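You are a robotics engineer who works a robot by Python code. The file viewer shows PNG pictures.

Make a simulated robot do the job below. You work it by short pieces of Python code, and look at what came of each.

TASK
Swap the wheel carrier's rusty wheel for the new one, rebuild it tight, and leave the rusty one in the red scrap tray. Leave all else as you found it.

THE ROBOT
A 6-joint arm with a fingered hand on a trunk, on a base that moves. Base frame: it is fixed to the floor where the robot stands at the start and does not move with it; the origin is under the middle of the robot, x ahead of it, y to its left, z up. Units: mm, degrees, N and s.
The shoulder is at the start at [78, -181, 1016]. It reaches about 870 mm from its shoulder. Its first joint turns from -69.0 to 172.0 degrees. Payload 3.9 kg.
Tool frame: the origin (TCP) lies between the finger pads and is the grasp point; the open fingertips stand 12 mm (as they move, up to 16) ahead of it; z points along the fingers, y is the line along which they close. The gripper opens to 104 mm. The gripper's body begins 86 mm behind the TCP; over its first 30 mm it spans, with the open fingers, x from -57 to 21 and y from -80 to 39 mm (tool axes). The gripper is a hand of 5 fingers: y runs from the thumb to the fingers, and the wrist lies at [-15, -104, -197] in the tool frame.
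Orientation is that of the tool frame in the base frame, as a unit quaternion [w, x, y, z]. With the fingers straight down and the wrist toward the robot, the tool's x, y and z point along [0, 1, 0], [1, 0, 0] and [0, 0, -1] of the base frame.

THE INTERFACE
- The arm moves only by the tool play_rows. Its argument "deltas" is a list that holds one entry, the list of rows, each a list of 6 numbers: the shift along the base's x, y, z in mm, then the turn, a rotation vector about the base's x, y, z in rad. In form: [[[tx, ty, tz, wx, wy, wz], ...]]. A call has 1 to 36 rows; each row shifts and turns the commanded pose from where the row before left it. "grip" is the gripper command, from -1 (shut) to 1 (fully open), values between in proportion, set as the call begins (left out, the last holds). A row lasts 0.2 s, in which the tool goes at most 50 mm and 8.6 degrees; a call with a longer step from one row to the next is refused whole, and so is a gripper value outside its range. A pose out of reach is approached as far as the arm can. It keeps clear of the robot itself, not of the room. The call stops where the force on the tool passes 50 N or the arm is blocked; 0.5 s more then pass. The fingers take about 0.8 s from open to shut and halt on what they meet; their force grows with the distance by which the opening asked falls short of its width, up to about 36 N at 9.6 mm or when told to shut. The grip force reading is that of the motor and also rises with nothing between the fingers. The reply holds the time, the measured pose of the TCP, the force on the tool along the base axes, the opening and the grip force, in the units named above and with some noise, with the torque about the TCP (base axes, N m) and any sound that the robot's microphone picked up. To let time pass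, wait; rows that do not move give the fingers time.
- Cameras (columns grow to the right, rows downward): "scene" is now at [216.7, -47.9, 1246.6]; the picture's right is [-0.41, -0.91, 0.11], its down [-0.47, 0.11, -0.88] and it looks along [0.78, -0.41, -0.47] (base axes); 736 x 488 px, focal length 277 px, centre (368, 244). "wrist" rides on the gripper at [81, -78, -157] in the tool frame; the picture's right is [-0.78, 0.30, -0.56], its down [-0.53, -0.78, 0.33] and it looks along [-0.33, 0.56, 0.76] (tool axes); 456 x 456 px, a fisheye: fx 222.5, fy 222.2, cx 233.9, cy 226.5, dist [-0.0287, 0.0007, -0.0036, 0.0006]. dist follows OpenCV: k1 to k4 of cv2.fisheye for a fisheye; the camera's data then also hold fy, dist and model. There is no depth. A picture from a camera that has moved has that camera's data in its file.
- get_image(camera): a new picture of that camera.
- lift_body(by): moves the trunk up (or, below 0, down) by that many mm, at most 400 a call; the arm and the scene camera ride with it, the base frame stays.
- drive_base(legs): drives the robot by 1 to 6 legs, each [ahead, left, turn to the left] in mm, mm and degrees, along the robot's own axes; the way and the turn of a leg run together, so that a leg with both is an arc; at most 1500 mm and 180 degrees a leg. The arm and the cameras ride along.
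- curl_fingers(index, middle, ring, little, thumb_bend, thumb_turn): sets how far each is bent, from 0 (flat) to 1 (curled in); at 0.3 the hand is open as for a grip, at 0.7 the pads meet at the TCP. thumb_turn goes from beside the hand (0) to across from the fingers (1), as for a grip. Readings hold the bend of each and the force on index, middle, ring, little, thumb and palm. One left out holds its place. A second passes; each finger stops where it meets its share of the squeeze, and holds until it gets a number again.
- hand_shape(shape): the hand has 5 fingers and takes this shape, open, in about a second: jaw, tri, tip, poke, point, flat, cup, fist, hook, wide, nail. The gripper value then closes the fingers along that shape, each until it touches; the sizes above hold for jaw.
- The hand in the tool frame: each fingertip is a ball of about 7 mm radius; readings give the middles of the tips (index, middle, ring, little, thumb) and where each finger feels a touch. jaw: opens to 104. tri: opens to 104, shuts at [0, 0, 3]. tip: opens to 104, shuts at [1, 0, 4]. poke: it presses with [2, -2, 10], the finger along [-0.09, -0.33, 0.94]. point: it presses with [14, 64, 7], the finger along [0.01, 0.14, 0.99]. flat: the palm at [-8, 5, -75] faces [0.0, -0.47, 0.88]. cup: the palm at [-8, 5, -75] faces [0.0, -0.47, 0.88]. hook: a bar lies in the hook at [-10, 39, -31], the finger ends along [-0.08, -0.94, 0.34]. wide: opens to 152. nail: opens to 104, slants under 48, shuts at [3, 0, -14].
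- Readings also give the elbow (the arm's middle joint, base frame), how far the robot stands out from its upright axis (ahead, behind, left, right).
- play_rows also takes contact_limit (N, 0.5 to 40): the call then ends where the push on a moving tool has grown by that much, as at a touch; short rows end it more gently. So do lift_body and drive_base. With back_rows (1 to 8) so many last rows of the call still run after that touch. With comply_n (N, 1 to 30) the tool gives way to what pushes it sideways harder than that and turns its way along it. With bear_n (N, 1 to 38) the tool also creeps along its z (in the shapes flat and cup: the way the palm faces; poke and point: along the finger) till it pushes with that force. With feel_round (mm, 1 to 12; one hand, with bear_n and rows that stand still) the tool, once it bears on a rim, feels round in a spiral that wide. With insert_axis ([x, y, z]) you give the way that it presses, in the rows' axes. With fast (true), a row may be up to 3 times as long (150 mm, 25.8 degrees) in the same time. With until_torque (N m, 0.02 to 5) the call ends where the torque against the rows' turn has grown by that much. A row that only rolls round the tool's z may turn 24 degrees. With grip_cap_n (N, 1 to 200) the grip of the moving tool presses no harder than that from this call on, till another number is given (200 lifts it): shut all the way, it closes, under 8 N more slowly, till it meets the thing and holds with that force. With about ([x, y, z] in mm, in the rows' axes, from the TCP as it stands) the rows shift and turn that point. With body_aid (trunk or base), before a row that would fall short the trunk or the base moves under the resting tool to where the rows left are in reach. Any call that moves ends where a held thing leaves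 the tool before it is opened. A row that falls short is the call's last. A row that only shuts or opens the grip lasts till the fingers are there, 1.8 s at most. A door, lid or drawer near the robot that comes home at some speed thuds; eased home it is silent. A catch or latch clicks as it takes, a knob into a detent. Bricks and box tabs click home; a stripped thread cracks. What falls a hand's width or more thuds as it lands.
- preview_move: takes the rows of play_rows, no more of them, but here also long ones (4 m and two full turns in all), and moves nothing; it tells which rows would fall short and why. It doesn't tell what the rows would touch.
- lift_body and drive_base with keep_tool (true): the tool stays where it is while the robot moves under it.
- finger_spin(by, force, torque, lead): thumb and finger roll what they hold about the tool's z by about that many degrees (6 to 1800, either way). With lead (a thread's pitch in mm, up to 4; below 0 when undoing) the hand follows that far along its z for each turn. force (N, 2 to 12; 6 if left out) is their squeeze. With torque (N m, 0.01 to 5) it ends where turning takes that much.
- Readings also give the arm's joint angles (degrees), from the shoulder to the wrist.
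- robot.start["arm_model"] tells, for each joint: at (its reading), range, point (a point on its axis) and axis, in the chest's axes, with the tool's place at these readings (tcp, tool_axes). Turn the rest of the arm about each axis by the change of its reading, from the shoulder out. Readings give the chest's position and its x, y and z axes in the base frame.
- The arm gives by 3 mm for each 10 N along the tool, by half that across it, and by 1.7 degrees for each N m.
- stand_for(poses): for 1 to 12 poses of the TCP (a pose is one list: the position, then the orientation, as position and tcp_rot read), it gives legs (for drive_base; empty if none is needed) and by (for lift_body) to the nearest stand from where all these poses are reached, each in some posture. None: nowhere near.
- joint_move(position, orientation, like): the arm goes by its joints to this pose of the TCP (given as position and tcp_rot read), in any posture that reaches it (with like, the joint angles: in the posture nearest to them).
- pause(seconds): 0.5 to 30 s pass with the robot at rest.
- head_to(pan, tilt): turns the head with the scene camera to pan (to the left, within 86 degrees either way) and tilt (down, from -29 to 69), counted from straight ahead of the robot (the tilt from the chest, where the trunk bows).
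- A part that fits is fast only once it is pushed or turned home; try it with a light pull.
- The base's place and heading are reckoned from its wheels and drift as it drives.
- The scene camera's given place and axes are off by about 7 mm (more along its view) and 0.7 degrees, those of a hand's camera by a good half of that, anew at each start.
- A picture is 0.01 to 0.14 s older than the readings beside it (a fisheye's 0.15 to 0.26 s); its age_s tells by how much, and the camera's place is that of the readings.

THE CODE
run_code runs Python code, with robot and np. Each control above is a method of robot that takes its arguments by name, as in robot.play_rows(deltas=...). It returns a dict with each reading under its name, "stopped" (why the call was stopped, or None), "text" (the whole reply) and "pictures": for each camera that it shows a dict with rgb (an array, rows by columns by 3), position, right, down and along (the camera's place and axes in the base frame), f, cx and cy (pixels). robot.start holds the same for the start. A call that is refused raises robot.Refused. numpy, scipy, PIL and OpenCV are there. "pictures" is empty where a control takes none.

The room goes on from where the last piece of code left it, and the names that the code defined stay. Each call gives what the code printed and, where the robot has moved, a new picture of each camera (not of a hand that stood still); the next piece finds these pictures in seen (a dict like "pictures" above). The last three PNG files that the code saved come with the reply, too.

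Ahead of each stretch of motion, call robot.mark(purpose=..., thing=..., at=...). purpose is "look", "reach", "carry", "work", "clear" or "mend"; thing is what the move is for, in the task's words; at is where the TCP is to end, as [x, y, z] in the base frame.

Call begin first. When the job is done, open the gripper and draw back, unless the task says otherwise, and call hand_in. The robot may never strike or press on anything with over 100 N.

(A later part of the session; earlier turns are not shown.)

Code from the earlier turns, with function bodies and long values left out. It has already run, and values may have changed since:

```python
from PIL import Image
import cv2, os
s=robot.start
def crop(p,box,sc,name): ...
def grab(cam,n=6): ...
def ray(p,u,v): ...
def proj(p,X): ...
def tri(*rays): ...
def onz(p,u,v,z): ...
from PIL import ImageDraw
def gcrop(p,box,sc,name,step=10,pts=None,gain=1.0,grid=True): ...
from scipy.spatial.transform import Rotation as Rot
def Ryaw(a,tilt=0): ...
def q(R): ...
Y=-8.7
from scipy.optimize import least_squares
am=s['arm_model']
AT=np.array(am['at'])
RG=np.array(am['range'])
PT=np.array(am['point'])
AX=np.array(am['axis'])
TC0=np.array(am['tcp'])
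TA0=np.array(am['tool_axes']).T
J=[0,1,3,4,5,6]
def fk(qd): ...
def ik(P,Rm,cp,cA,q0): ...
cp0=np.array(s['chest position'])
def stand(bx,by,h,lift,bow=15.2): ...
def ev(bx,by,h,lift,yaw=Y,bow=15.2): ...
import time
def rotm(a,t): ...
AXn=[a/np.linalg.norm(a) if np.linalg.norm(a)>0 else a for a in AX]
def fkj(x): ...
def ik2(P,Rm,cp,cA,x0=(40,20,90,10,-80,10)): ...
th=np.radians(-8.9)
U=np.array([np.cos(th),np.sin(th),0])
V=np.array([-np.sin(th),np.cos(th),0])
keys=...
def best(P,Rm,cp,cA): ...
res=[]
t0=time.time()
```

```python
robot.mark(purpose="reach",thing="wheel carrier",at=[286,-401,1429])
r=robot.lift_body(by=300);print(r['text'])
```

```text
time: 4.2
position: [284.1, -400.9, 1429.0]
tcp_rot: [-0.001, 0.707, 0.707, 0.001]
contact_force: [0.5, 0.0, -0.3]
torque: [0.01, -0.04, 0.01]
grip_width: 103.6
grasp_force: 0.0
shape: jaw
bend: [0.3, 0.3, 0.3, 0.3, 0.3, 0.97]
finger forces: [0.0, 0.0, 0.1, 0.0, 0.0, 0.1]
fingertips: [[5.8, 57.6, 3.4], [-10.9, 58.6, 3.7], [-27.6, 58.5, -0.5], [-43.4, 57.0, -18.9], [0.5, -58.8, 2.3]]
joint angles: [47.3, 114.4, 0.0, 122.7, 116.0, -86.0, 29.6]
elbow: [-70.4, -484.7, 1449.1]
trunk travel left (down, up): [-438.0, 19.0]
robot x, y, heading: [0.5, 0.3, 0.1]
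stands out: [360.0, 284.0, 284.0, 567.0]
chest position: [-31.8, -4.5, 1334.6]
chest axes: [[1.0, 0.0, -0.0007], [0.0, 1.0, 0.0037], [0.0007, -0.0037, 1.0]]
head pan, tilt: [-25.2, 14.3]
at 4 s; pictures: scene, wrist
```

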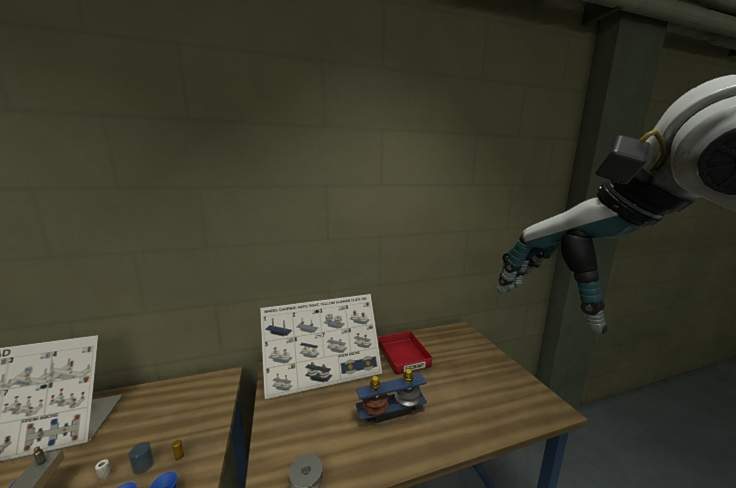

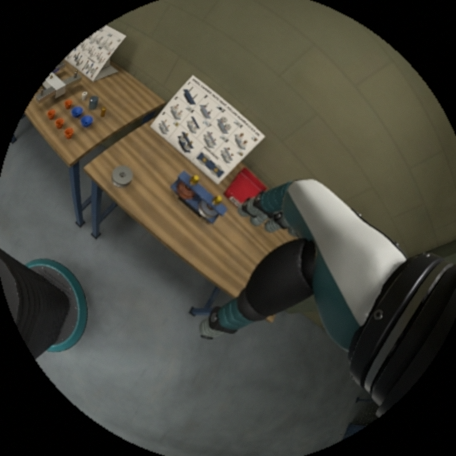

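```python
S1=grab('scene',6);print({k:v for k,v in S1.items() if k!='rgb'})
cp1=np.array(r['chest position']);cA1=np.array(r['chest axes'])
def stand1(bx,by,h):
    Rz=Rot.from_euler('z',h,degrees=True).as_matrix()
    return np.array([bx,by,0])+Rz@cp1,(Rz@cA1.T).T
keys={'Llow':[720,-376,905],'Rhi':[703,-484,1030],'Lhi':[720,-376,1030],'new':[627,-137,862],'front':[590,-430,852],'tray':[885,-615,885]}
res=[];t0=time.time()
for h in(10,20,30,40,50,60):
    for u in(120,160,200,240):
      for v in range(-100,-601,-50):
        b=u*U+v*V;cp,cA=stand1(b[0],b[1],h)
        ms=[]
        for k,P in keys.items():
            yy=[Y] if k not in('new','tray') else ([Y,Y+35,Y+60] if k=='new' else [Y-15,Y+15])
            ms.append(max(best(P,Ryaw(y).as_matrix(),cp,cA)[1] for y in yy))
            if ms[-1]<-10:break
        if len(ms)>=5:res.append((round(min(ms)),h,u,v,np.round(ms)))
res.sort(key=lambda r:-r[0])
for x in res[:25]:print(x)
```

```text
{'position': array([  81.1,  -49.1, 1594.2]), 'right': array([-0.4259, -0.9048, -0.0031]), 'down': array([-0.2235,  0.1085, -0.9686]), 'along': array([ 0.8767, -0.4118, -0.2484]), 'f': 276.9, 'cx': 368.0, 'cy': 244.0, 'age_s': 0.051}
(19, 60, 120, -550, array([38., 19., 19., 28., 33., 26.]))
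(15, 40, 160, -350, array([36., 21., 15., 16., 32., 43.]))
(15, 50, 120, -450, array([37., 23., 18., 24., 37., 15.]))
(14, 50, 160, -450, array([33., 19., 14., 20., 32., 53.]))
(13, 40, 160, -400, array([32., 16., 17., 13., 27., 43.]))
(13, 60, 160, -550, array([33., 13., 15., 25., 31., 55.]))
(12, 50, 160, -500, array([34., 12., 17., 17., 26., 49.]))
(11, 50, 160, -550, array([30., 13., 21., 11., 22., 42.]))
(10, 30, 160, -300, array([33., 23., 18., 10., 33., 18.]))
(10, 40, 160, -450, array([27., 15., 20., 10., 21., 39.]))
(10, 50, 200, -450, array([31., 14., 10., 15., 25., 64.]))
(10, 50, 200, -550, array([26., 10., 18., 12., 16., 61.]))
(9, 40, 160, -500, array([23., 16., 22.,  9., 15., 31.]))
(8, 40, 200, -400, array([28., 12., 14.,  8., 21., 63.]))
(8, 50, 200, -500, array([30.,  8., 14., 13., 20., 63.]))
(8, 50, 240, -550, array([21.,  8., 16.,  8.,  9., 57.]))
(7, 50, 240, -450, array([29.,  7.,  8., 10., 17., 51.]))
(7, 60, 200, -550, array([29.,  7., 11., 21., 26., 59.]))
(7, 60, 200, -600, array([33.,  7., 15., 20., 23., 62.]))
(6, 30, 160, -350, array([26., 18., 20.,  6., 23., 14.]))
(6, 40, 200, -450, array([23., 11., 18.,  6., 14., 60.]))
(5, 40, 200, -500, array([19., 14., 18.,  5., 10., 55.]))
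(5, 50, 240, -500, array([25.,  5., 12.,  9., 12., 62.]))
(4, 10, 240, -100, array([36., 21., 17.,  4., 25., 11.]))
(4, 20, 200, -200, array([33., 22., 17.,  4., 27., 29.]))
at 4 s; pictures: none, as the robot has not moved
```

```python
robot.mark(purpose="reach",thing="wheel carrier",at=[579,-495,1429])
r=robot.drive_base(legs=[[104,-370,0],[0,0,40]]);print(r['stopped'],r['robot x, y, heading'])
r=robot.head_to(pan=-44,tilt=47);print(r['text'])
S2=grab('scene',10);W2=grab('wrist',10);print({k:v for k,v in S2.items() if k!='rgb'})
c=proj(S2,[711,-430,930])[0].astype(int);gcrop(S2,(c[0]-60,c[1]-45,c[0]+60,c[1]+45),10,'a.png',gain=1.3)
c=proj(W2,[711,-430,930])[0].astype(int);gcrop(W2,(c[0]-60,c[1]-50,c[0]+60,c[1]+50),9,'b.png',gain=1.3)
```

```text
None [98.0, -364.1, 38.0]
time: 10.4
position: [569.1, -504.2, 1429.8]
tcp_rot: [-0.002, 0.439, 0.899, 0.001]
contact_force: [-0.2, -0.6, -0.2]
torque: [-0.04, -0.01, -0.02]
grip_width: 103.6
grasp_force: 0.0
shape: jaw
bend: [0.3, 0.3, 0.3, 0.3, 0.3, 0.97]
finger forces: [0.0, 0.0, 0.0, 0.0, 0.0, 0.0]
fingertips: [[5.8, 57.6, 3.4], [-10.9, 58.6, 3.7], [-27.6, 58.5, -0.5], [-43.4, 57.0, -18.9], [0.5, -58.8, 2.3]]
joint angles: [47.2, 114.7, 0.0, 122.6, 116.3, -85.8, 29.4]
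elbow: [340.1, -786.6, 1455.4]
trunk travel left (down, up): [-438.0, 19.0]
robot x, y, heading: [98.0, -364.1, 38.0]
stands out: [360.0, 319.0, 290.0, 566.0]
chest position: [78.1, -385.0, 1335.1]
chest axes: [[0.7894, 0.6139, -0.0007], [-0.6139, 0.7894, 0.0038], [0.0029, -0.0026, 1.0]]
head pan, tilt: [-44.0, 47.0]
{'position': array([ 179.2, -382.9, 1539.3]), 'right': array([-0.1068, -0.9943, -0.0023]), 'down': array([-0.7286,  0.0798, -0.6803]), 'along': array([ 0.6766, -0.071 , -0.7329]), 'f': 276.9, 'cx': 368.0, 'cy': 244.0, 'age_s': 0.047}
at 10 s; pictures: scene, wrist, a.png, b.png
```

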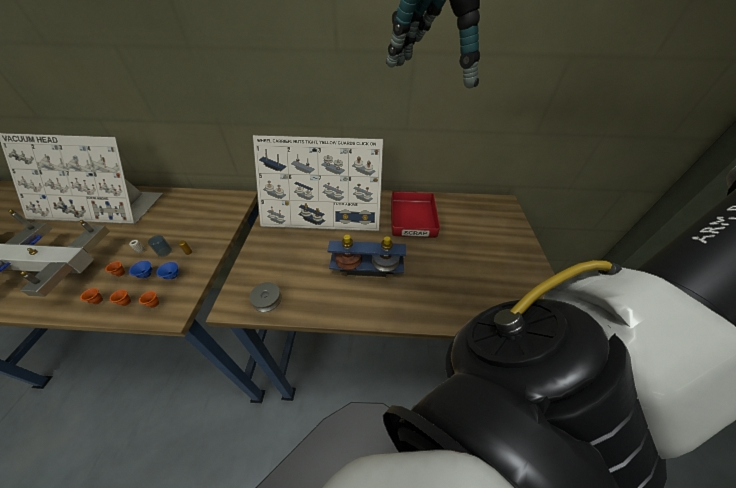

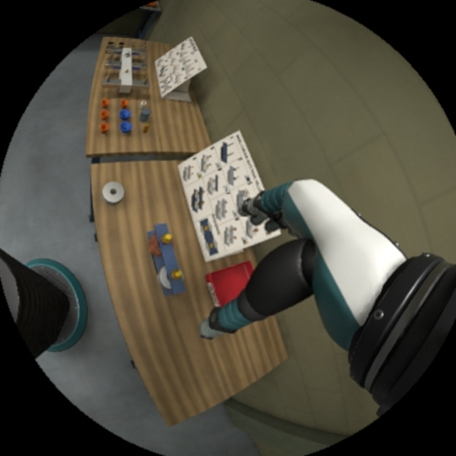

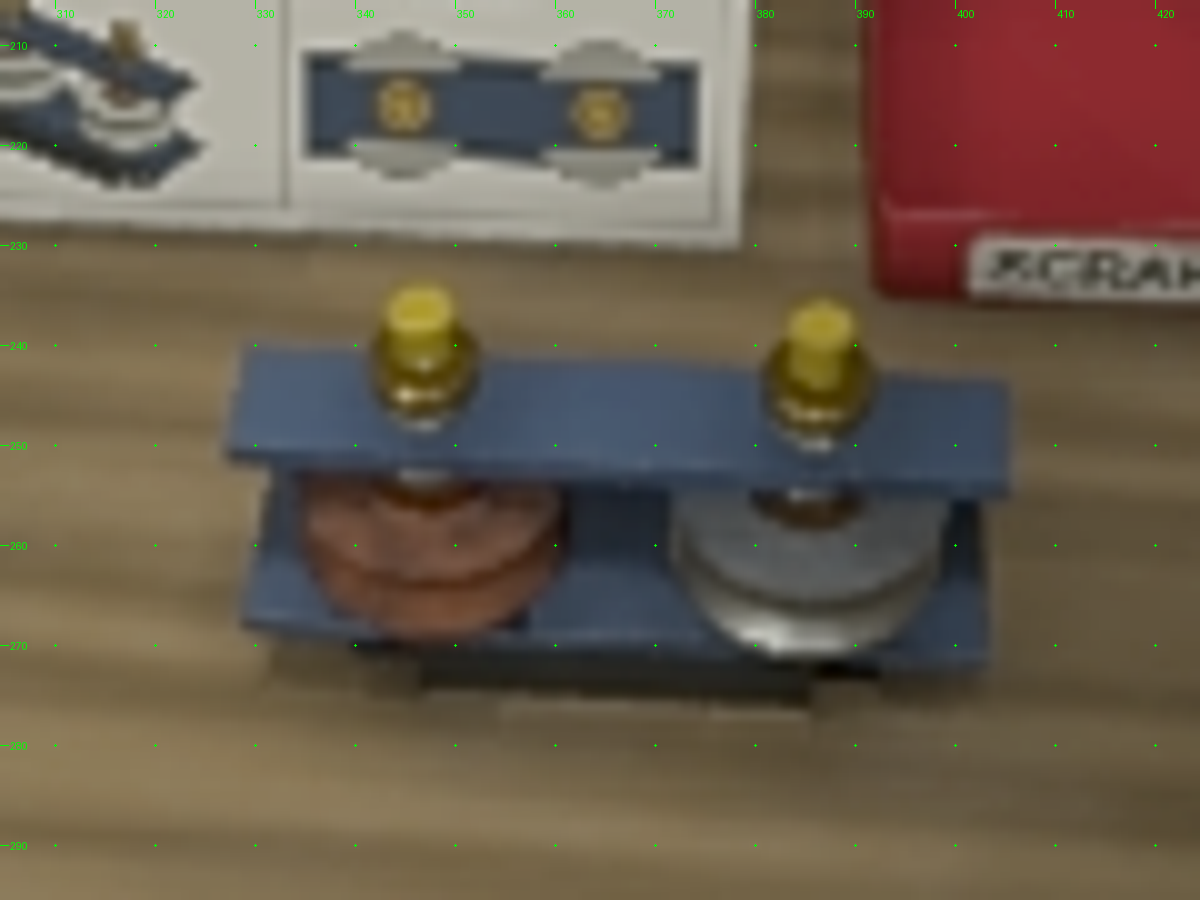

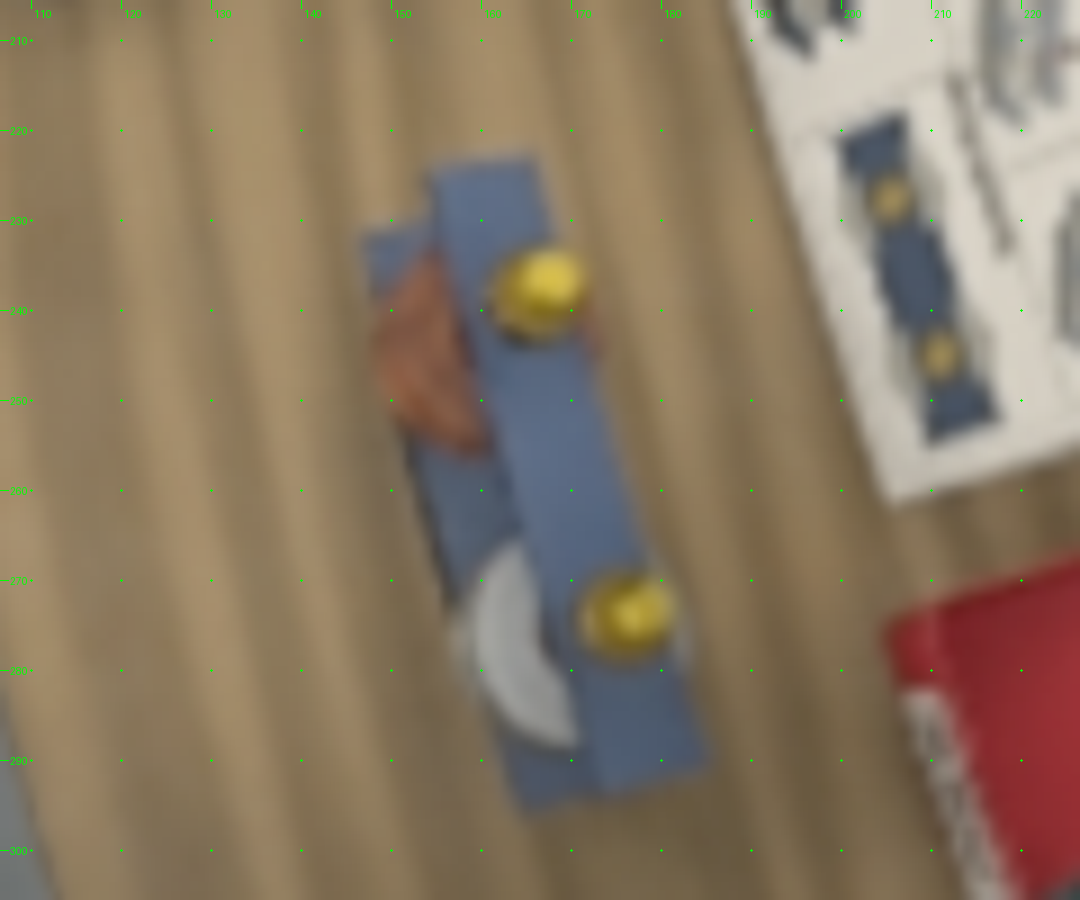

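```python
pairs={'capL':((346.4,236.5),(168,236.6)),'capR':((386.6,238),(177.8,273.6)),
'topFL':((327,250.5),(153.8,224)),'topBL':((329,240),(165.8,222.7)),'topFR':((405.5,254),(172.7,294.5)),'topBR':((405.5,243.7),(185.5,290.7)),
'botFL':((328.5,267),(146.3,231.5)),'botFR':((403.5,271),(164.5,296.3)),'sheetBR':((378.7,230),(205.3,261.7)),'new':((265,293.5),(113,191))}
for k,(a,b) in pairs.items():
    X,e=tri(ray(S2,*a),ray(W2,*b)); print(k,X.round(1),e)
last=r
def Rq(qq): return Rot.from_quat([qq[1],qq[2],qq[3],qq[0]])
def cur(): return np.array(last['position'],float),Rq(last['tcp_rot'])
def chest(): return np.array(last['chest position']),np.array(last['chest axes'])
def simpath(pts,n=6):
    x=np.array(last['joint angles'])[J];cp,cA=chest();p0,Ra=cur()
    for P,Rb in pts:
        w=(Rb*Ra.inv()).as_rotvec()
        for t in np.linspace(0,1,n+1)[1:]:
            p=p0+(np.array(P)-p0)*t;x,m,el=ik2(p,(Rot.from_rotvec(w*t)*Ra).as_matrix(),cp,cA,x);print(p.round(0),x.round(0),round(m),el.round(0))
        p0=np.array(P,float);Ra=Rb
simpath([([700,-380,1080],Ryaw(Y))],10)
simpath([([700,-380,1080],Ryaw(Y))],0)
```

```text
capL [ 714.4 -381.1  995.8] [1.7, 1.7]
capR [ 692.9 -489.8  999.7] [2.3, 2.3]
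topFL [ 702.  -323.2  959.3] [0.9, 0.9]
topBL [ 742.7 -329.9  958.2] [1.8, 1.8]
topFR [ 664.2 -539.6  960.5] [2.0, 2.0]
topBR [ 709.1 -548.3  953.5] [0.9, 0.9]
botFL [ 690.8 -322.2  898.4] [2.3, 2.3]
botFR [ 658.7 -539.2  890.7] [1.7, 1.7]
sheetBR [ 872.  -494.7  856.5] [1.0, 1.0]
new [ 629.6 -143.1  882.4] [1.1, 1.1]
[ 582. -492. 1395.] [  57.   86.  128.   98. -110.   43.] -50 [ 396. -775. 1399.]
[ 595. -479. 1360.] [  51.   83.  132.   90. -110.   49.] -50 [ 400. -770. 1405.]
[ 608. -467. 1325.] [  44.   79.  135.   83. -110.   54.] -50 [ 417. -761. 1391.]
[ 621. -455. 1290.] [  37.   75.  136.   74. -110.   58.] -50 [ 431. -753. 1373.]
[ 635. -442. 1255.] [  29.   72.  137.   65. -110.   61.] -50 [ 440. -747. 1354.]
[ 648. -430. 1220.] [  17.   76.  137.   57. -100.   67.] -50 [ 455. -724. 1271.]
[ 661. -417. 1185.] [  25.   45.  132.   30. -120.   49.] -5 [ 460. -611. 1137.]
[ 674. -405. 1150.] [  25.   32.  126.   13. -119.   41.] -4 [ 441. -552. 1095.]
[ 687. -392. 1115.] [  24.   25.  119.    1. -115.   38.] 0 [ 421. -517. 1074.]
[ 700. -380. 1080.] [  24.   19.  112.   -7. -109.   39.] 6 [ 404. -493. 1061.]
at 10 s; pictures: none, as the robot has not moved
```

```python
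cp,cA=chest()
for k,P in {'Lnut':[714,-381,970],'Rnut':[693,-490,970],'Lhi':[714,-381,1040],'Rhi':[693,-490,1040],'new':[629,-143,868],'front':[590,-430,852],'frontL':[620,-300,852],'right':[650,-680,852],'tray':[880,-630,880]}.items():
    print(k,[(y,round(best(P,Ryaw(y).as_matrix(),cp,cA)[1])) for y in range(-70,81,15)])
print(best([714,-381,1050],Ryaw(-10).as_matrix(),cp,cA))
print(robot.preview_move(deltas=[[[145,123,-380,0,0,np.radians(-48)]]])['text'])
```

```text
Lnut [(-70, 2), (-55, 8), (-40, 14), (-25, 20), (-10, 25), (5, 30), (20, 35), (35, 37), (50, 39), (65, 42), (80, 36)]
Rnut [(-70, -2), (-55, 4), (-40, 11), (-25, 20), (-10, 29), (5, 27), (20, -50), (35, -50), (50, -50), (65, -50), (80, 46)]
Lhi [(-70, -5), (-55, 0), (-40, 5), (-25, 9), (-10, 13), (5, 18), (20, 25), (35, 31), (50, 33), (65, 37), (80, 31)]
Rhi [(-70, -12), (-55, -6), (-40, 0), (-25, 10), (-10, 21), (5, -50), (20, -50), (35, -50), (50, -50), (65, -50), (80, -50)]
new [(-70, 1), (-55, 5), (-40, 5), (-25, 5), (-10, 5), (5, 6), (20, 8), (35, 11), (50, 15), (65, 19), (80, 22)]
front [(-70, 9), (-55, 18), (-40, 26), (-25, 30), (-10, 33), (5, 31), (20, 29), (35, 29), (50, 30), (65, 32), (80, 35)]
frontL [(-70, 13), (-55, 14), (-40, 14), (-25, 15), (-10, 17), (5, 21), (20, 25), (35, 30), (50, 35), (65, 40), (80, 41)]
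right [(-70, 26), (-55, 36), (-40, 25), (-25, 6), (-10, -50), (5, -50), (20, -50), (35, -50), (50, -23), (65, 11), (80, 31)]
tray [(-70, -50), (-55, -50), (-40, 24), (-25, 35), (-10, 38), (5, 36), (20, -50), (35, -50), (50, -50), (65, -50), (80, -50)]
(array([  21.61507008,   19.02635417,  107.89260362,   -7.73972441,
       -103.08073004,   41.3656837 ]), np.float64(11.919269964383489), array([ 396.60151657, -498.79818786, 1056.12613426]))
would fall short: row 1 (row 1: the arm can't take that pose from this posture; short by 401.0 mm and 46.0 degrees; another posture of the arm reaches the last pose; with body_aid the robot looks for a place from which the rows are in reach)
fingertips at the last pose, as now bent (base frame): [[773.0, -383.0, 1049.0], [771.0, -400.0, 1048.0], [768.0, -417.0, 1052.0], [763.0, -431.0, 1071.0], [657.0, -369.0, 1050.0]]
at 10 s; pictures: scene, wrist
```

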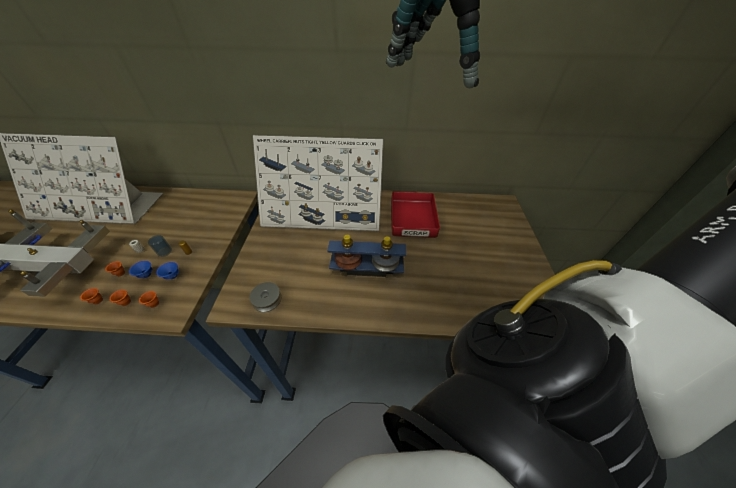

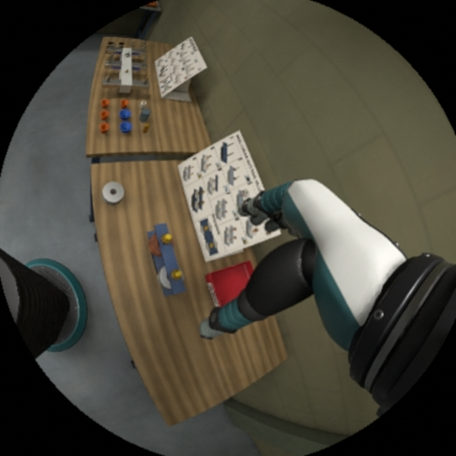

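```python
def info(P,y,cp=cp,cA=cA):
    x,m,el=best(P,Ryaw(y).as_matrix(),cp,cA);sv=np.linalg.svd(fkj(x)[2])[1][-1]
    return x.round(0),round(m),round(sv)
for k,P in {'Lnut':[714,-381,970],'Lhi':[714,-381,1030],'Rnut':[693,-490,970],'Rhi':[693,-490,1030],'plate':[703,-435,957],'platehi':[703,-435,1010],'tray':[880,-630,880],'trayhi':[860,-620,1000]}.items():
    for y in(-55,-40,-25,-10,5,20): print(k,y,*info(P,y))
```

```text
Lnut -55 [  27.    8.   83.  -31. -107.   79.] 8 135
Lnut -40 [  22.   10.   90.  -27. -101.   67.] 14 136
Lnut -25 [ 18.  13.  96. -20. -95.  56.] 20 129
Lnut -10 [ 14.  17. 101. -10. -90.  45.] 25 119
Lnut 5 [ 11.  23. 105.   2. -85.  35.] 30 109
Lnut 20 [  8.  29. 107.  16. -80.  25.] 35 100
Lhi -55 [  31.    9.   87.  -32. -114.   74.] 1 138
Lhi -40 [  27.   11.   95.  -28. -109.   62.] 6 132
Lhi -25 [  23.   14.  101.  -19. -104.   51.] 11 119
Lhi -10 [  20.   19.  107.   -8. -100.   42.] 15 105
Lhi 5 [ 16.  25. 111.   5. -95.  35.] 20 92
Lhi 20 [ 13.  33. 113.  20. -89.  27.] 26 81
Rnut -55 [  12.   25.  100.  -14. -111.   83.] 4 101
Rnut -40 [   6.   29.  106.   -7. -104.   75.] 11 90
Rnut -25 [ -1.  36. 112.   2. -95.  69.] 20 75
Rnut -10 [ -8.  46. 115.  13. -84.  65.] 29 58
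Rnut 5 [-18.  60. 117.  23. -67.  64.] 27 36
Rnut 20 [-34.  82. 115.  28. -42.  71.] -50 6
Rhi -55 [  16.   28.  105.  -12. -120.   79.] -5 86
Rhi -40 [  10.   33.  112.   -3. -113.   73.] 2 71
Rhi -25 [   3.   43.  118.    9. -104.   71.] 11 52
Rhi -10 [-10.  60. 122.  24. -87.  74.] 22 25
Rhi 5 [-27.  86. 124.  36. -60.  82.] -50 18
Rhi 20 [-30.  92. 123.  46. -43.  65.] -50 23
plate -55 [  19.   15.   91.  -24. -107.   80.] 8 128
plate -40 [  14.   17.   97.  -19. -101.   70.] 14 120
plate -25 [  9.  22. 103. -11. -95.  60.] 20 110
plate -10 [  5.  27. 108.  -1. -88.  51.] 27 98
plate 5 [ -0.  35. 110.  11. -80.  43.] 34 86
plate 20 [ -4.  43. 111.  24. -70.  34.] 33 76
platehi -55 [  23.   16.   95.  -24. -115.   76.] 0 121
platehi -40 [  18.   19.  102.  -18. -109.   66.] 6 109
platehi -25 [  13.   24.  108.   -9. -103.   58.] 12 94
platehi -10 [  8.  31. 113.   3. -96.  51.] 19 80
platehi 5 [  2.  41. 116.  17. -87.  46.] 28 65
platehi 20 [ -3.  52. 117.  31. -74.  40.] 27 51
tray -55 [ 58.  33.  -3. -22. -45.  79.] -50 16
tray -40 [ 40.  36.  26.  -5. -51.  60.] 24 28
tray -25 [ 33.  39.  37.   7. -49.  44.] 35 44
tray -10 [ 30.  42.  40.  22. -45.  24.] 38 45
tray 5 [ 32.  44.  38.  38. -44.  -2.] 36 34
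tray 20 [ 47.  46.  17.  53. -44. -39.] -50 5
trayhi -55 [ 35.  40.  57.  -3. -86.  71.] 29 69
trayhi -40 [ 27.  45.  65.   7. -80.  61.] 35 74
trayhi -25 [ 21.  50.  71.  18. -73.  50.] 42 71
trayhi -10 [ 16.  55.  74.  31. -66.  38.] 49 65
trayhi 5 [ 13.  59.  73.  44. -59.  21.] 56 58
trayhi 20 [ 16.  61.  68.  59. -58.  -1.] 57 52
at 10 s; pictures: none, as the robot has not moved
```

```python
def sc(P,y,cp,cA):
    x,m,el=best(P,Ryaw(y).as_matrix(),cp,cA)
    if m<-40:return -50
    return min(m,(np.linalg.svd(fkj(x)[2])[1][-1]-20)/2.5)
res=[]
for h in(30,38,46,54):
  for u in(125,153,180,210):
    for v in(-344,-380,-415,-450,-485,-520):
        b=u*U+v*V;c_,A_=stand1(b[0],b[1],h)
        ms=[sc([714,-381,1030],-10,c_,A_),sc([693,-490,1030],-10,c_,A_),max(sc([629,-143,870],y,c_,A_) for y in(35,60)),max(sc([875,-630,885],y,c_,A_) for y in(-25,-10,10))]
        if min(ms)<3:continue
        ys=np.arange(-60,91,10)
        rg=[[y for y in ys if sc(P,y,c_,A_)>5] for P in([714,-381,970],[693,-490,970])]
        res.append((round(min(ms)),h,u,v,np.round(ms),[(int(min(g)),int(max(g)),len(g)) for g in rg]))
res.sort(key=lambda r:-r[0])
for x in res[:30]:print(x)
```

```text
(14, 46, 153, -450, array([16., 14., 19., 17.]), [(-60, 90, 16), (-40, 90, 11)])
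(13, 38, 153, -380, array([17., 16., 15., 13.]), [(-60, 90, 16), (-50, 90, 15)])
(13, 38, 153, -415, array([19., 15., 13., 13.]), [(-60, 90, 16), (-50, 90, 15)])
(12, 38, 180, -380, array([15., 14., 12., 22.]), [(-60, 90, 16), (-40, 90, 9)])
(12, 46, 153, -485, array([18., 12., 17., 17.]), [(-60, 90, 16), (-50, 90, 15)])
(12, 54, 153, -520, array([15., 12., 23., 18.]), [(-60, 90, 16), (-40, 90, 9)])
(11, 38, 153, -450, array([21., 15., 11., 11.]), [(-60, 90, 16), (-60, 90, 16)])
(11, 46, 153, -520, array([21., 13., 11., 14.]), [(-60, 90, 16), (-50, 90, 15)])
(11, 46, 180, -450, array([14., 11., 16., 23.]), [(-50, 90, 15), (-40, 90, 8)])
(11, 46, 180, -520, array([19., 11., 13., 24.]), [(-60, 90, 16), (-50, 90, 15)])
(10, 38, 180, -415, array([17., 12., 10., 23.]), [(-60, 90, 16), (-50, 90, 15)])
(10, 46, 180, -485, array([16., 10., 14., 24.]), [(-60, 90, 16), (-40, 90, 14)])
(9, 38, 180, -450, array([19., 12.,  9., 23.]), [(-60, 90, 16), (-50, 90, 15)])
(9, 46, 210, -520, array([17.,  9., 10., 30.]), [(-60, 90, 16), (-40, 90, 14)])
(8, 38, 153, -485, array([22., 16., 10.,  8.]), [(-60, 90, 16), (-60, 90, 16)])
(8, 38, 210, -380, array([13., 11.,  8., 28.]), [(-50, 90, 15), (-40, 90, 8)])
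(8, 54, 125, -520, array([18., 15., 18.,  8.]), [(-60, 90, 16), (-40, 90, 12)])
(8, 54, 180, -520, array([13.,  8., 21., 23.]), [(-50, 90, 15), (-30, 20, 6)])
(7, 30, 180, -344, array([18., 15.,  7., 18.]), [(-60, 90, 16), (-60, 90, 16)])
(7, 38, 180, -485, array([19., 14.,  7., 21.]), [(-60, 90, 16), (-60, 90, 16)])
(7, 46, 210, -450, array([12.,  7., 12., 28.]), [(-50, 90, 15), (-30, 20, 6)])
(7, 46, 210, -485, array([14.,  7., 11., 29.]), [(-50, 90, 15), (-40, 90, 14)])
(6, 38, 210, -415, array([15.,  9.,  6., 29.]), [(-60, 90, 16), (-40, 90, 14)])
(6, 46, 125, -415, array([17.,  7., 24.,  6.]), [(-60, 90, 16), (-50, 90, 9)])
(5, 30, 180, -380, array([20., 14.,  5., 18.]), [(-60, 90, 16), (-60, 90, 16)])
(5, 38, 210, -450, array([18., 10.,  5., 30.]), [(-60, 90, 16), (-50, 90, 15)])
(5, 54, 125, -485, array([16.,  5., 28., 10.]), [(-60, 90, 16), (-40, 0, 5)])
(5, 54, 210, -520, array([11.,  5., 17., 26.]), [(-40, 90, 14), (-30, 20, 6)])
(4, 38, 210, -485, array([15., 12.,  4., 30.]), [(-60, 90, 16), (-50, 90, 15)])
(4, 38, 210, -520, array([12., 15.,  4., 28.]), [(-60, 90, 16), (-60, 90, 16)])
at 10 s; pictures: none, as the robot has not moved
```

```python
robot.mark(purpose="reach",thing="left yellow guard",at=[712,-381,1065])
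last=robot.drive_base(legs=[[-50,-57,0]]);print(last['stopped'],last['robot x, y, heading'])
S3=grab('scene',10);W3=grab('wrist',10)
last=robot.hand_shape(shape='tip');print(last['fingertips'],last['bend'],last['grip_width'])
cp,cA=chest()
Y=-10.
x,m,el=best([712,-381,1065],Ryaw(Y).as_matrix(),cp,cA);print(x,m)
like=[float(v) for v in np.insert(x,2,0)]
last=robot.joint_move(position=[712,-381,1065],orientation=q(Ryaw(Y)),like=like);print(last['text'])
S4=grab('scene',10);W4=grab('wrist',10)
gcrop(W4,(0,0,456,456),2.5,'a.png',step=50)
```

```text
None [94.1, -441.0, 38.0]
[[-0.2, 57.9, 1.4], [-9.2, -2.9, -44.9], [-25.5, -7.1, -52.0], [-36.9, -8.3, -56.8], [0.5, -58.8, 2.3]] [0.31, 0.92, 0.93, 0.93, 0.3, 0.97] 98.5
[  31.50535564    5.44335962   98.10776364  -21.61488943 -101.81935529
   36.46791383] 13.180644710355097
time: 18.9
position: [711.9, -381.3, 1065.2]
tcp_rot: [-0.003, 0.766, 0.643, -0.001]
contact_force: [0.4, -0.7, 0.5]
torque: [-0.01, 0.02, 0.01]
grip_width: 98.1
grasp_force: 0.1
shape: tip
bend: [0.31, 0.93, 0.95, 0.96, 0.3, 0.97]
finger forces: [0.0, 0.0, 0.1, 0.0, 0.0, 0.1]
fingertips: [[-0.2, 57.9, 1.4], [-9.0, -3.8, -46.7], [-23.4, -6.5, -54.9], [-36.2, -7.7, -62.6], [0.3, -59.9, 1.7]]
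joint angles: [31.3, 5.3, 0.0, 99.2, -21.6, -102.6, 36.3]
elbow: [387.1, -479.0, 1069.4]
trunk travel left (down, up): [-438.0, 19.0]
robot x, y, heading: [94.1, -440.9, 38.0]
stands out: [572.0, 293.0, 284.0, 394.0]
chest position: [73.4, -458.0, 1333.8]
chest axes: [[0.7876, 0.6162, -0.0026], [-0.6162, 0.7876, 0.0024], [0.0035, -0.0002, 1.0]]
head pan, tilt: [-44.0, 47.0]
at 19 s; pictures: scene, wrist, a.png
```

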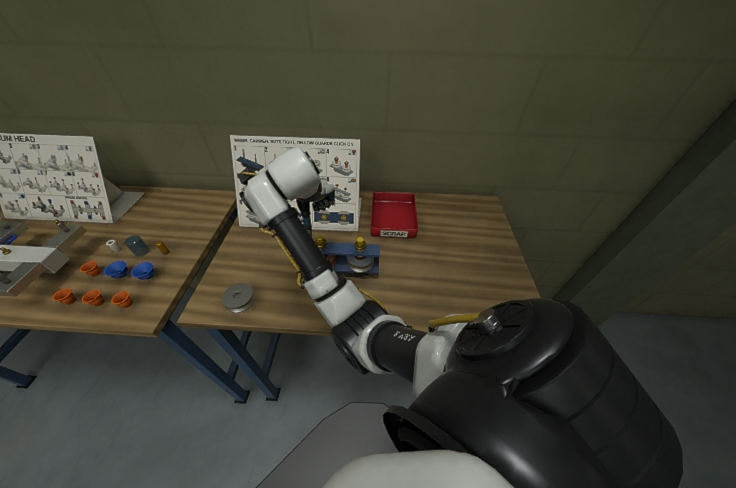

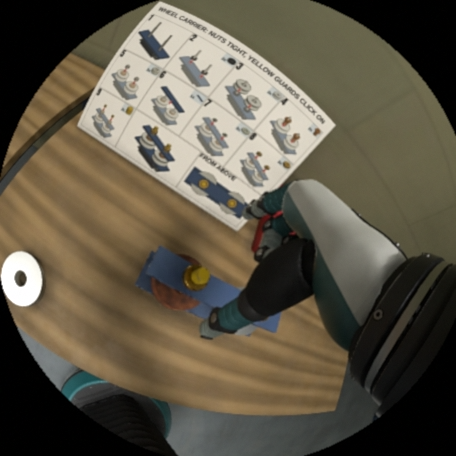

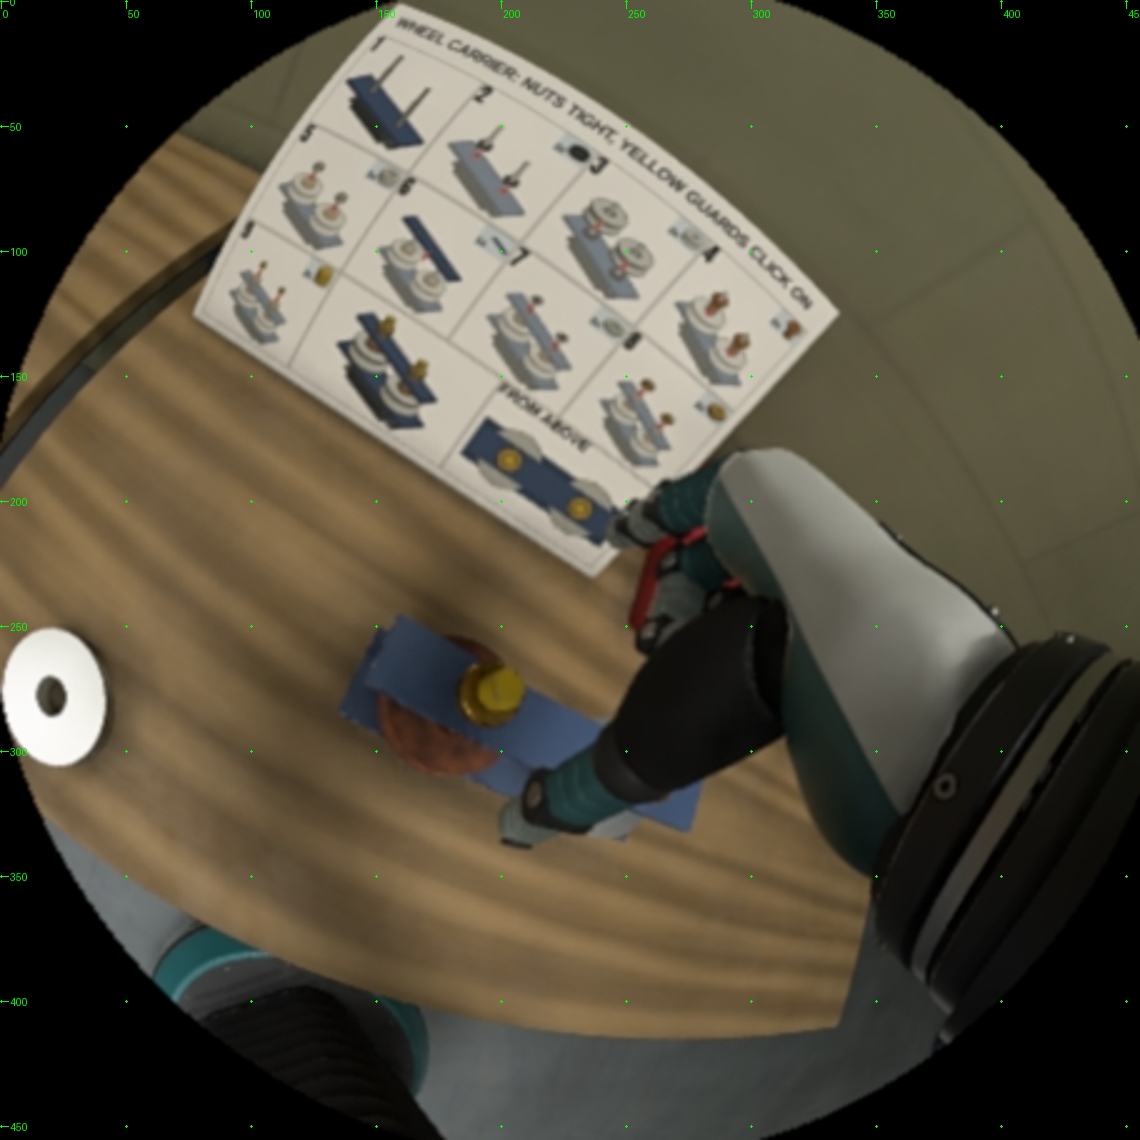

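```python
def vview(p,C,half,n=900,gain=1.3,up=(0,0,1)):
    # virtual pinhole view looking at C; half = half width in mm at C
    o=np.array(p['position'],float);a=np.array(C,float)-o;D=np.linalg.norm(a);a/=D
    rt=np.cross(a,up);rt/=np.linalg.norm(rt);dn=np.cross(a,rt);f=D/half*n/2
    vp={'position':o,'right':rt,'down':dn,'along':a,'f':f,'cx':(n-1)/2,'cy':(n-1)/2}
    uu,vv=np.meshgrid(np.arange(n),np.arange(n))
    X=o+100*(a+((uu.ravel()-vp['cx'])/f)[:,None]*rt+((vv.ravel()-vp['cy'])/f)[:,None]*dn)
    m=proj(p,X).astype(np.float32).reshape(n,n,2)
    im=cv2.remap(p['rgb'],m[...,0],m[...,1],cv2.INTER_CUBIC)
    vp['rgb']=(255*(im/255.)**(1/gain)).astype(np.uint8);return vp
def circ(C,rad,n=48):
    t=np.linspace(0,2*np.pi,n,endpoint=False);return np.array(C,float)+rad*np.stack([np.cos(t),np.sin(t),0*t],1)
def show(vp,name=None,pts=(),grid=True,step=100):
    im=Image.fromarray(vp['rgb']);d=ImageDraw.Draw(im);n=im.width
    if grid:
        for u in range(0,n,step):
            d.text((u+2,2),str(u),fill=(0,255,0));d.text((2,u+2),str(u),fill=(0,255,0))
            for v in range(0,n,step): d.ellipse([u-1,v-1,u+1,v+1],fill=(0,255,0))
    cols=[(255,0,255),(0,255,255),(255,60,60),(255,255,255),(0,255,0),(255,160,0)]
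    for i,X in enumerate(pts):
        for u,v in proj(vp,X): d.ellipse([u-1.2,v-1.2,u+1.2,v+1.2],fill=cols[i%6])
    if name: im.save(name)
    return im
def side(ims,name):
    W=sum(i.width for i in ims);H=max(i.height for i in ims);o=Image.new('RGB',(W,H));x=0
    for i in ims:o.paste(i,(x,0));x+=i.width
    o.save(name)
def tips(r=None):
    r=r or last;return np.array(r['position'])+Rq(r['tcp_rot']).apply(np.array(r['fingertips']))
def ball(p,C,rad=7):
    a=np.array(C)-p['position'];a/=np.linalg.norm(a);e1=np.cross(a,[0,0,1]);e1/=np.linalg.norm(e1);e2=np.cross(a,e1)
    t=np.linspace(0,2*np.pi,24,endpoint=False);return C+rad*(np.cos(t)[:,None]*e1+np.sin(t)[:,None]*e2)
# sheet
BL=np.array([945,-72,850.]);BR=np.array([872,-495,850.]);TL=np.array([1090,-97,1120.])
uu,vv=np.meshgrid(np.linspace(-.08,1.08,1400),np.linspace(1.08,-.08,1000))
X=BL+uu.ravel()[:,None]*(BR-BL)+vv.ravel()[:,None]*(TL-BL)
m=proj(W4,X).astype(np.float32).reshape(1000,1400,2)
Image.fromarray(cv2.remap(W4['rgb'],m[...,0],m[...,1],cv2.INTER_LANCZOS4)).save('a.png')
v4=vview(W4,[712,-381,975],70);show(v4,'b.png')
T=tips();vt=vview(W4,[712,-381,1065],75);show(vt,'c.png',[ball(W4,T[0]),ball(W4,T[4]),ball(W4,T[1])])
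```

```text
at 19 s; pictures: a.png, b.png, c.png
```

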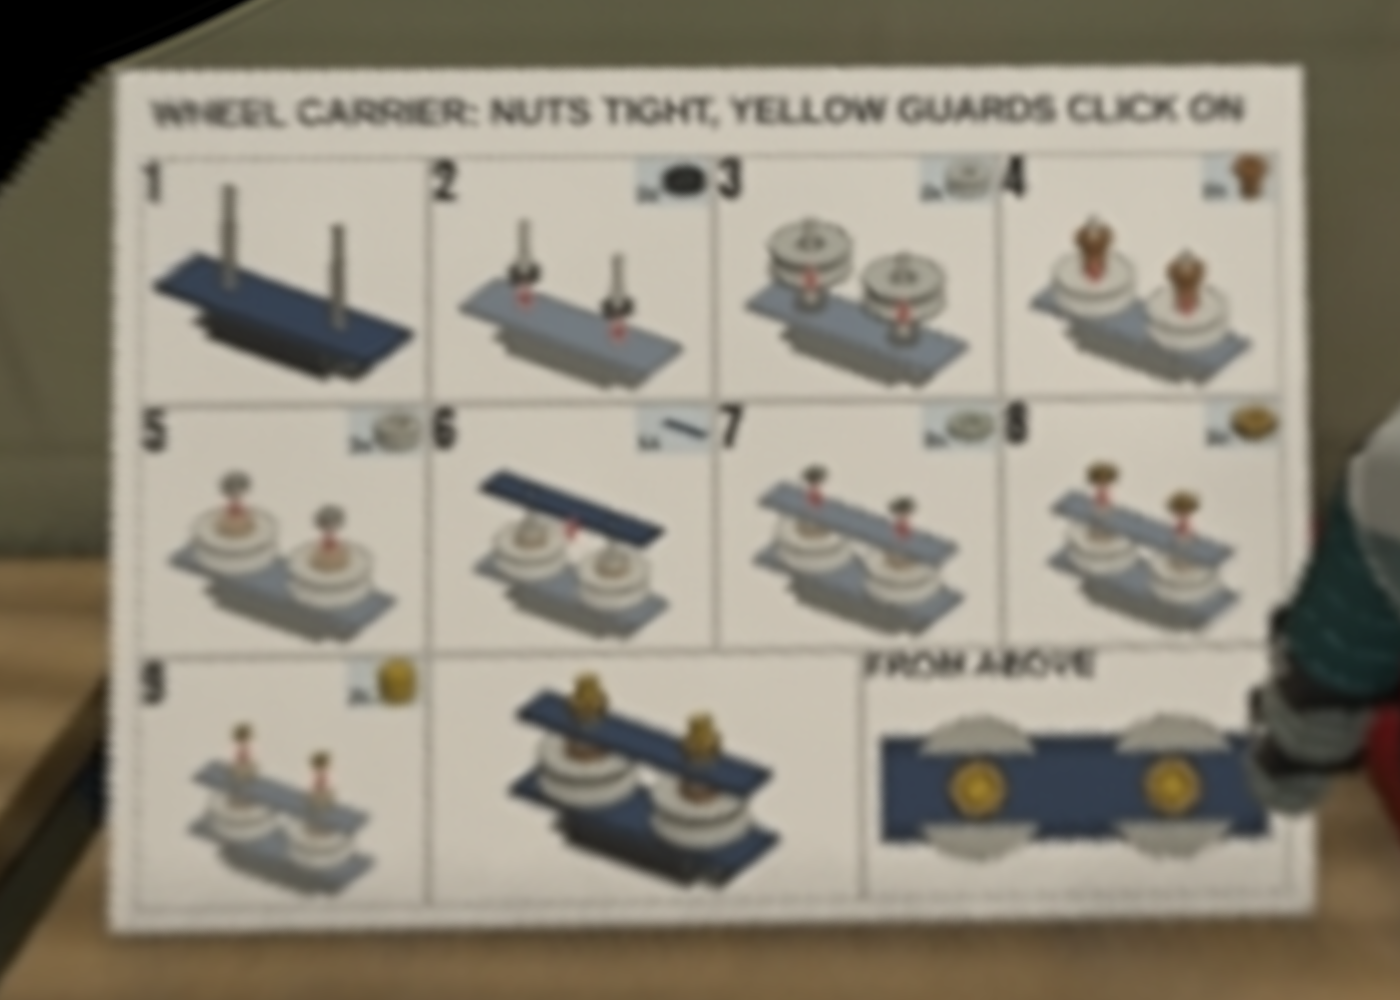

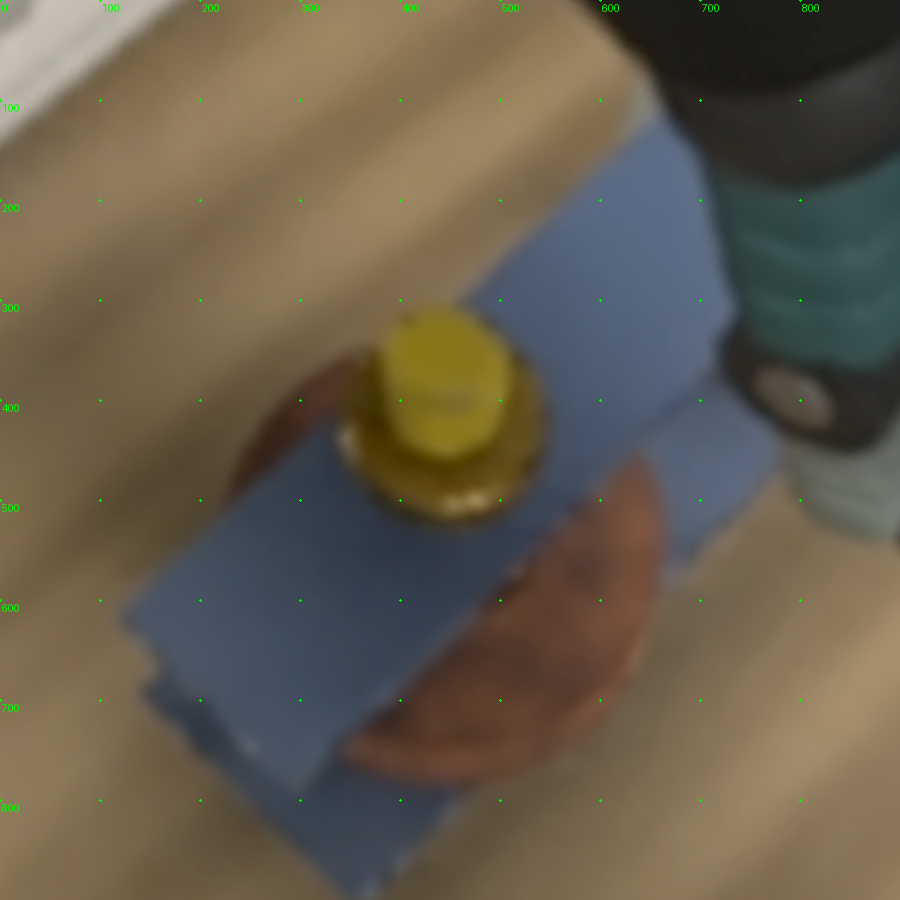

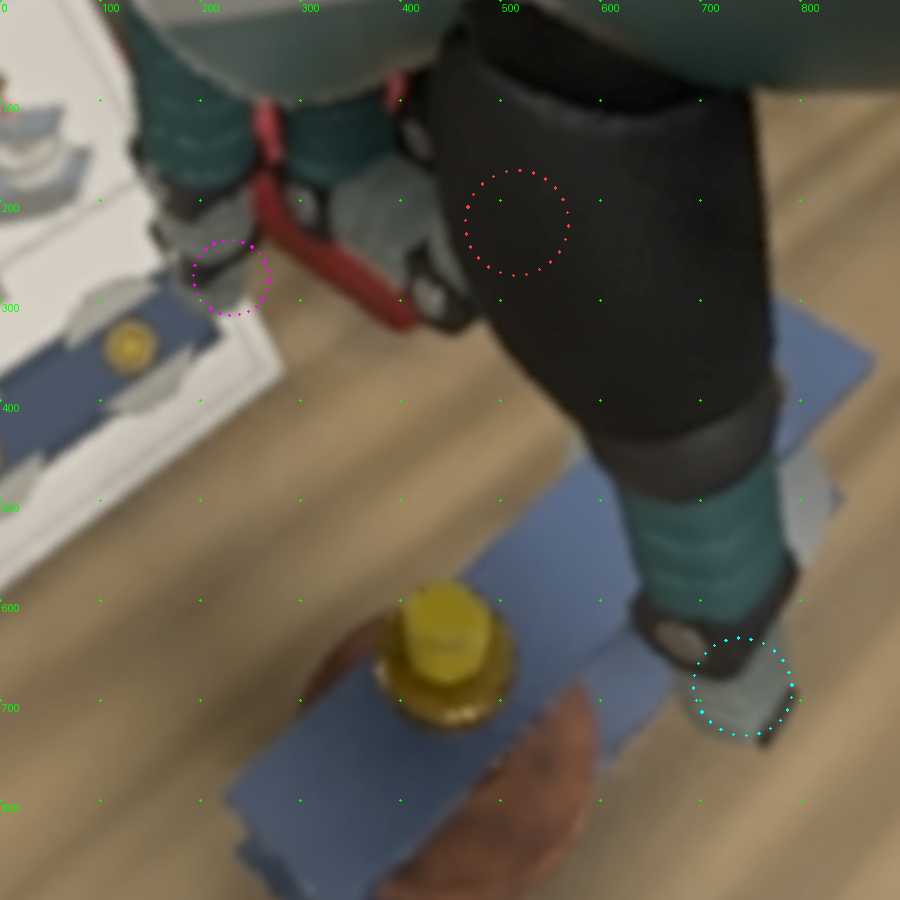

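```python
C=[703,-435,950]
vS3=vview(S3,C,140);vW3=vview(W3,C,140,up=(1,0,0));vW4=vview(W4,[703,-420,950],140)
show(vS3,'a.png');show(vW3,'b.png');show(vW4,'c.png')
```

```text
at 19 s; pictures: a.png, b.png, c.png
```

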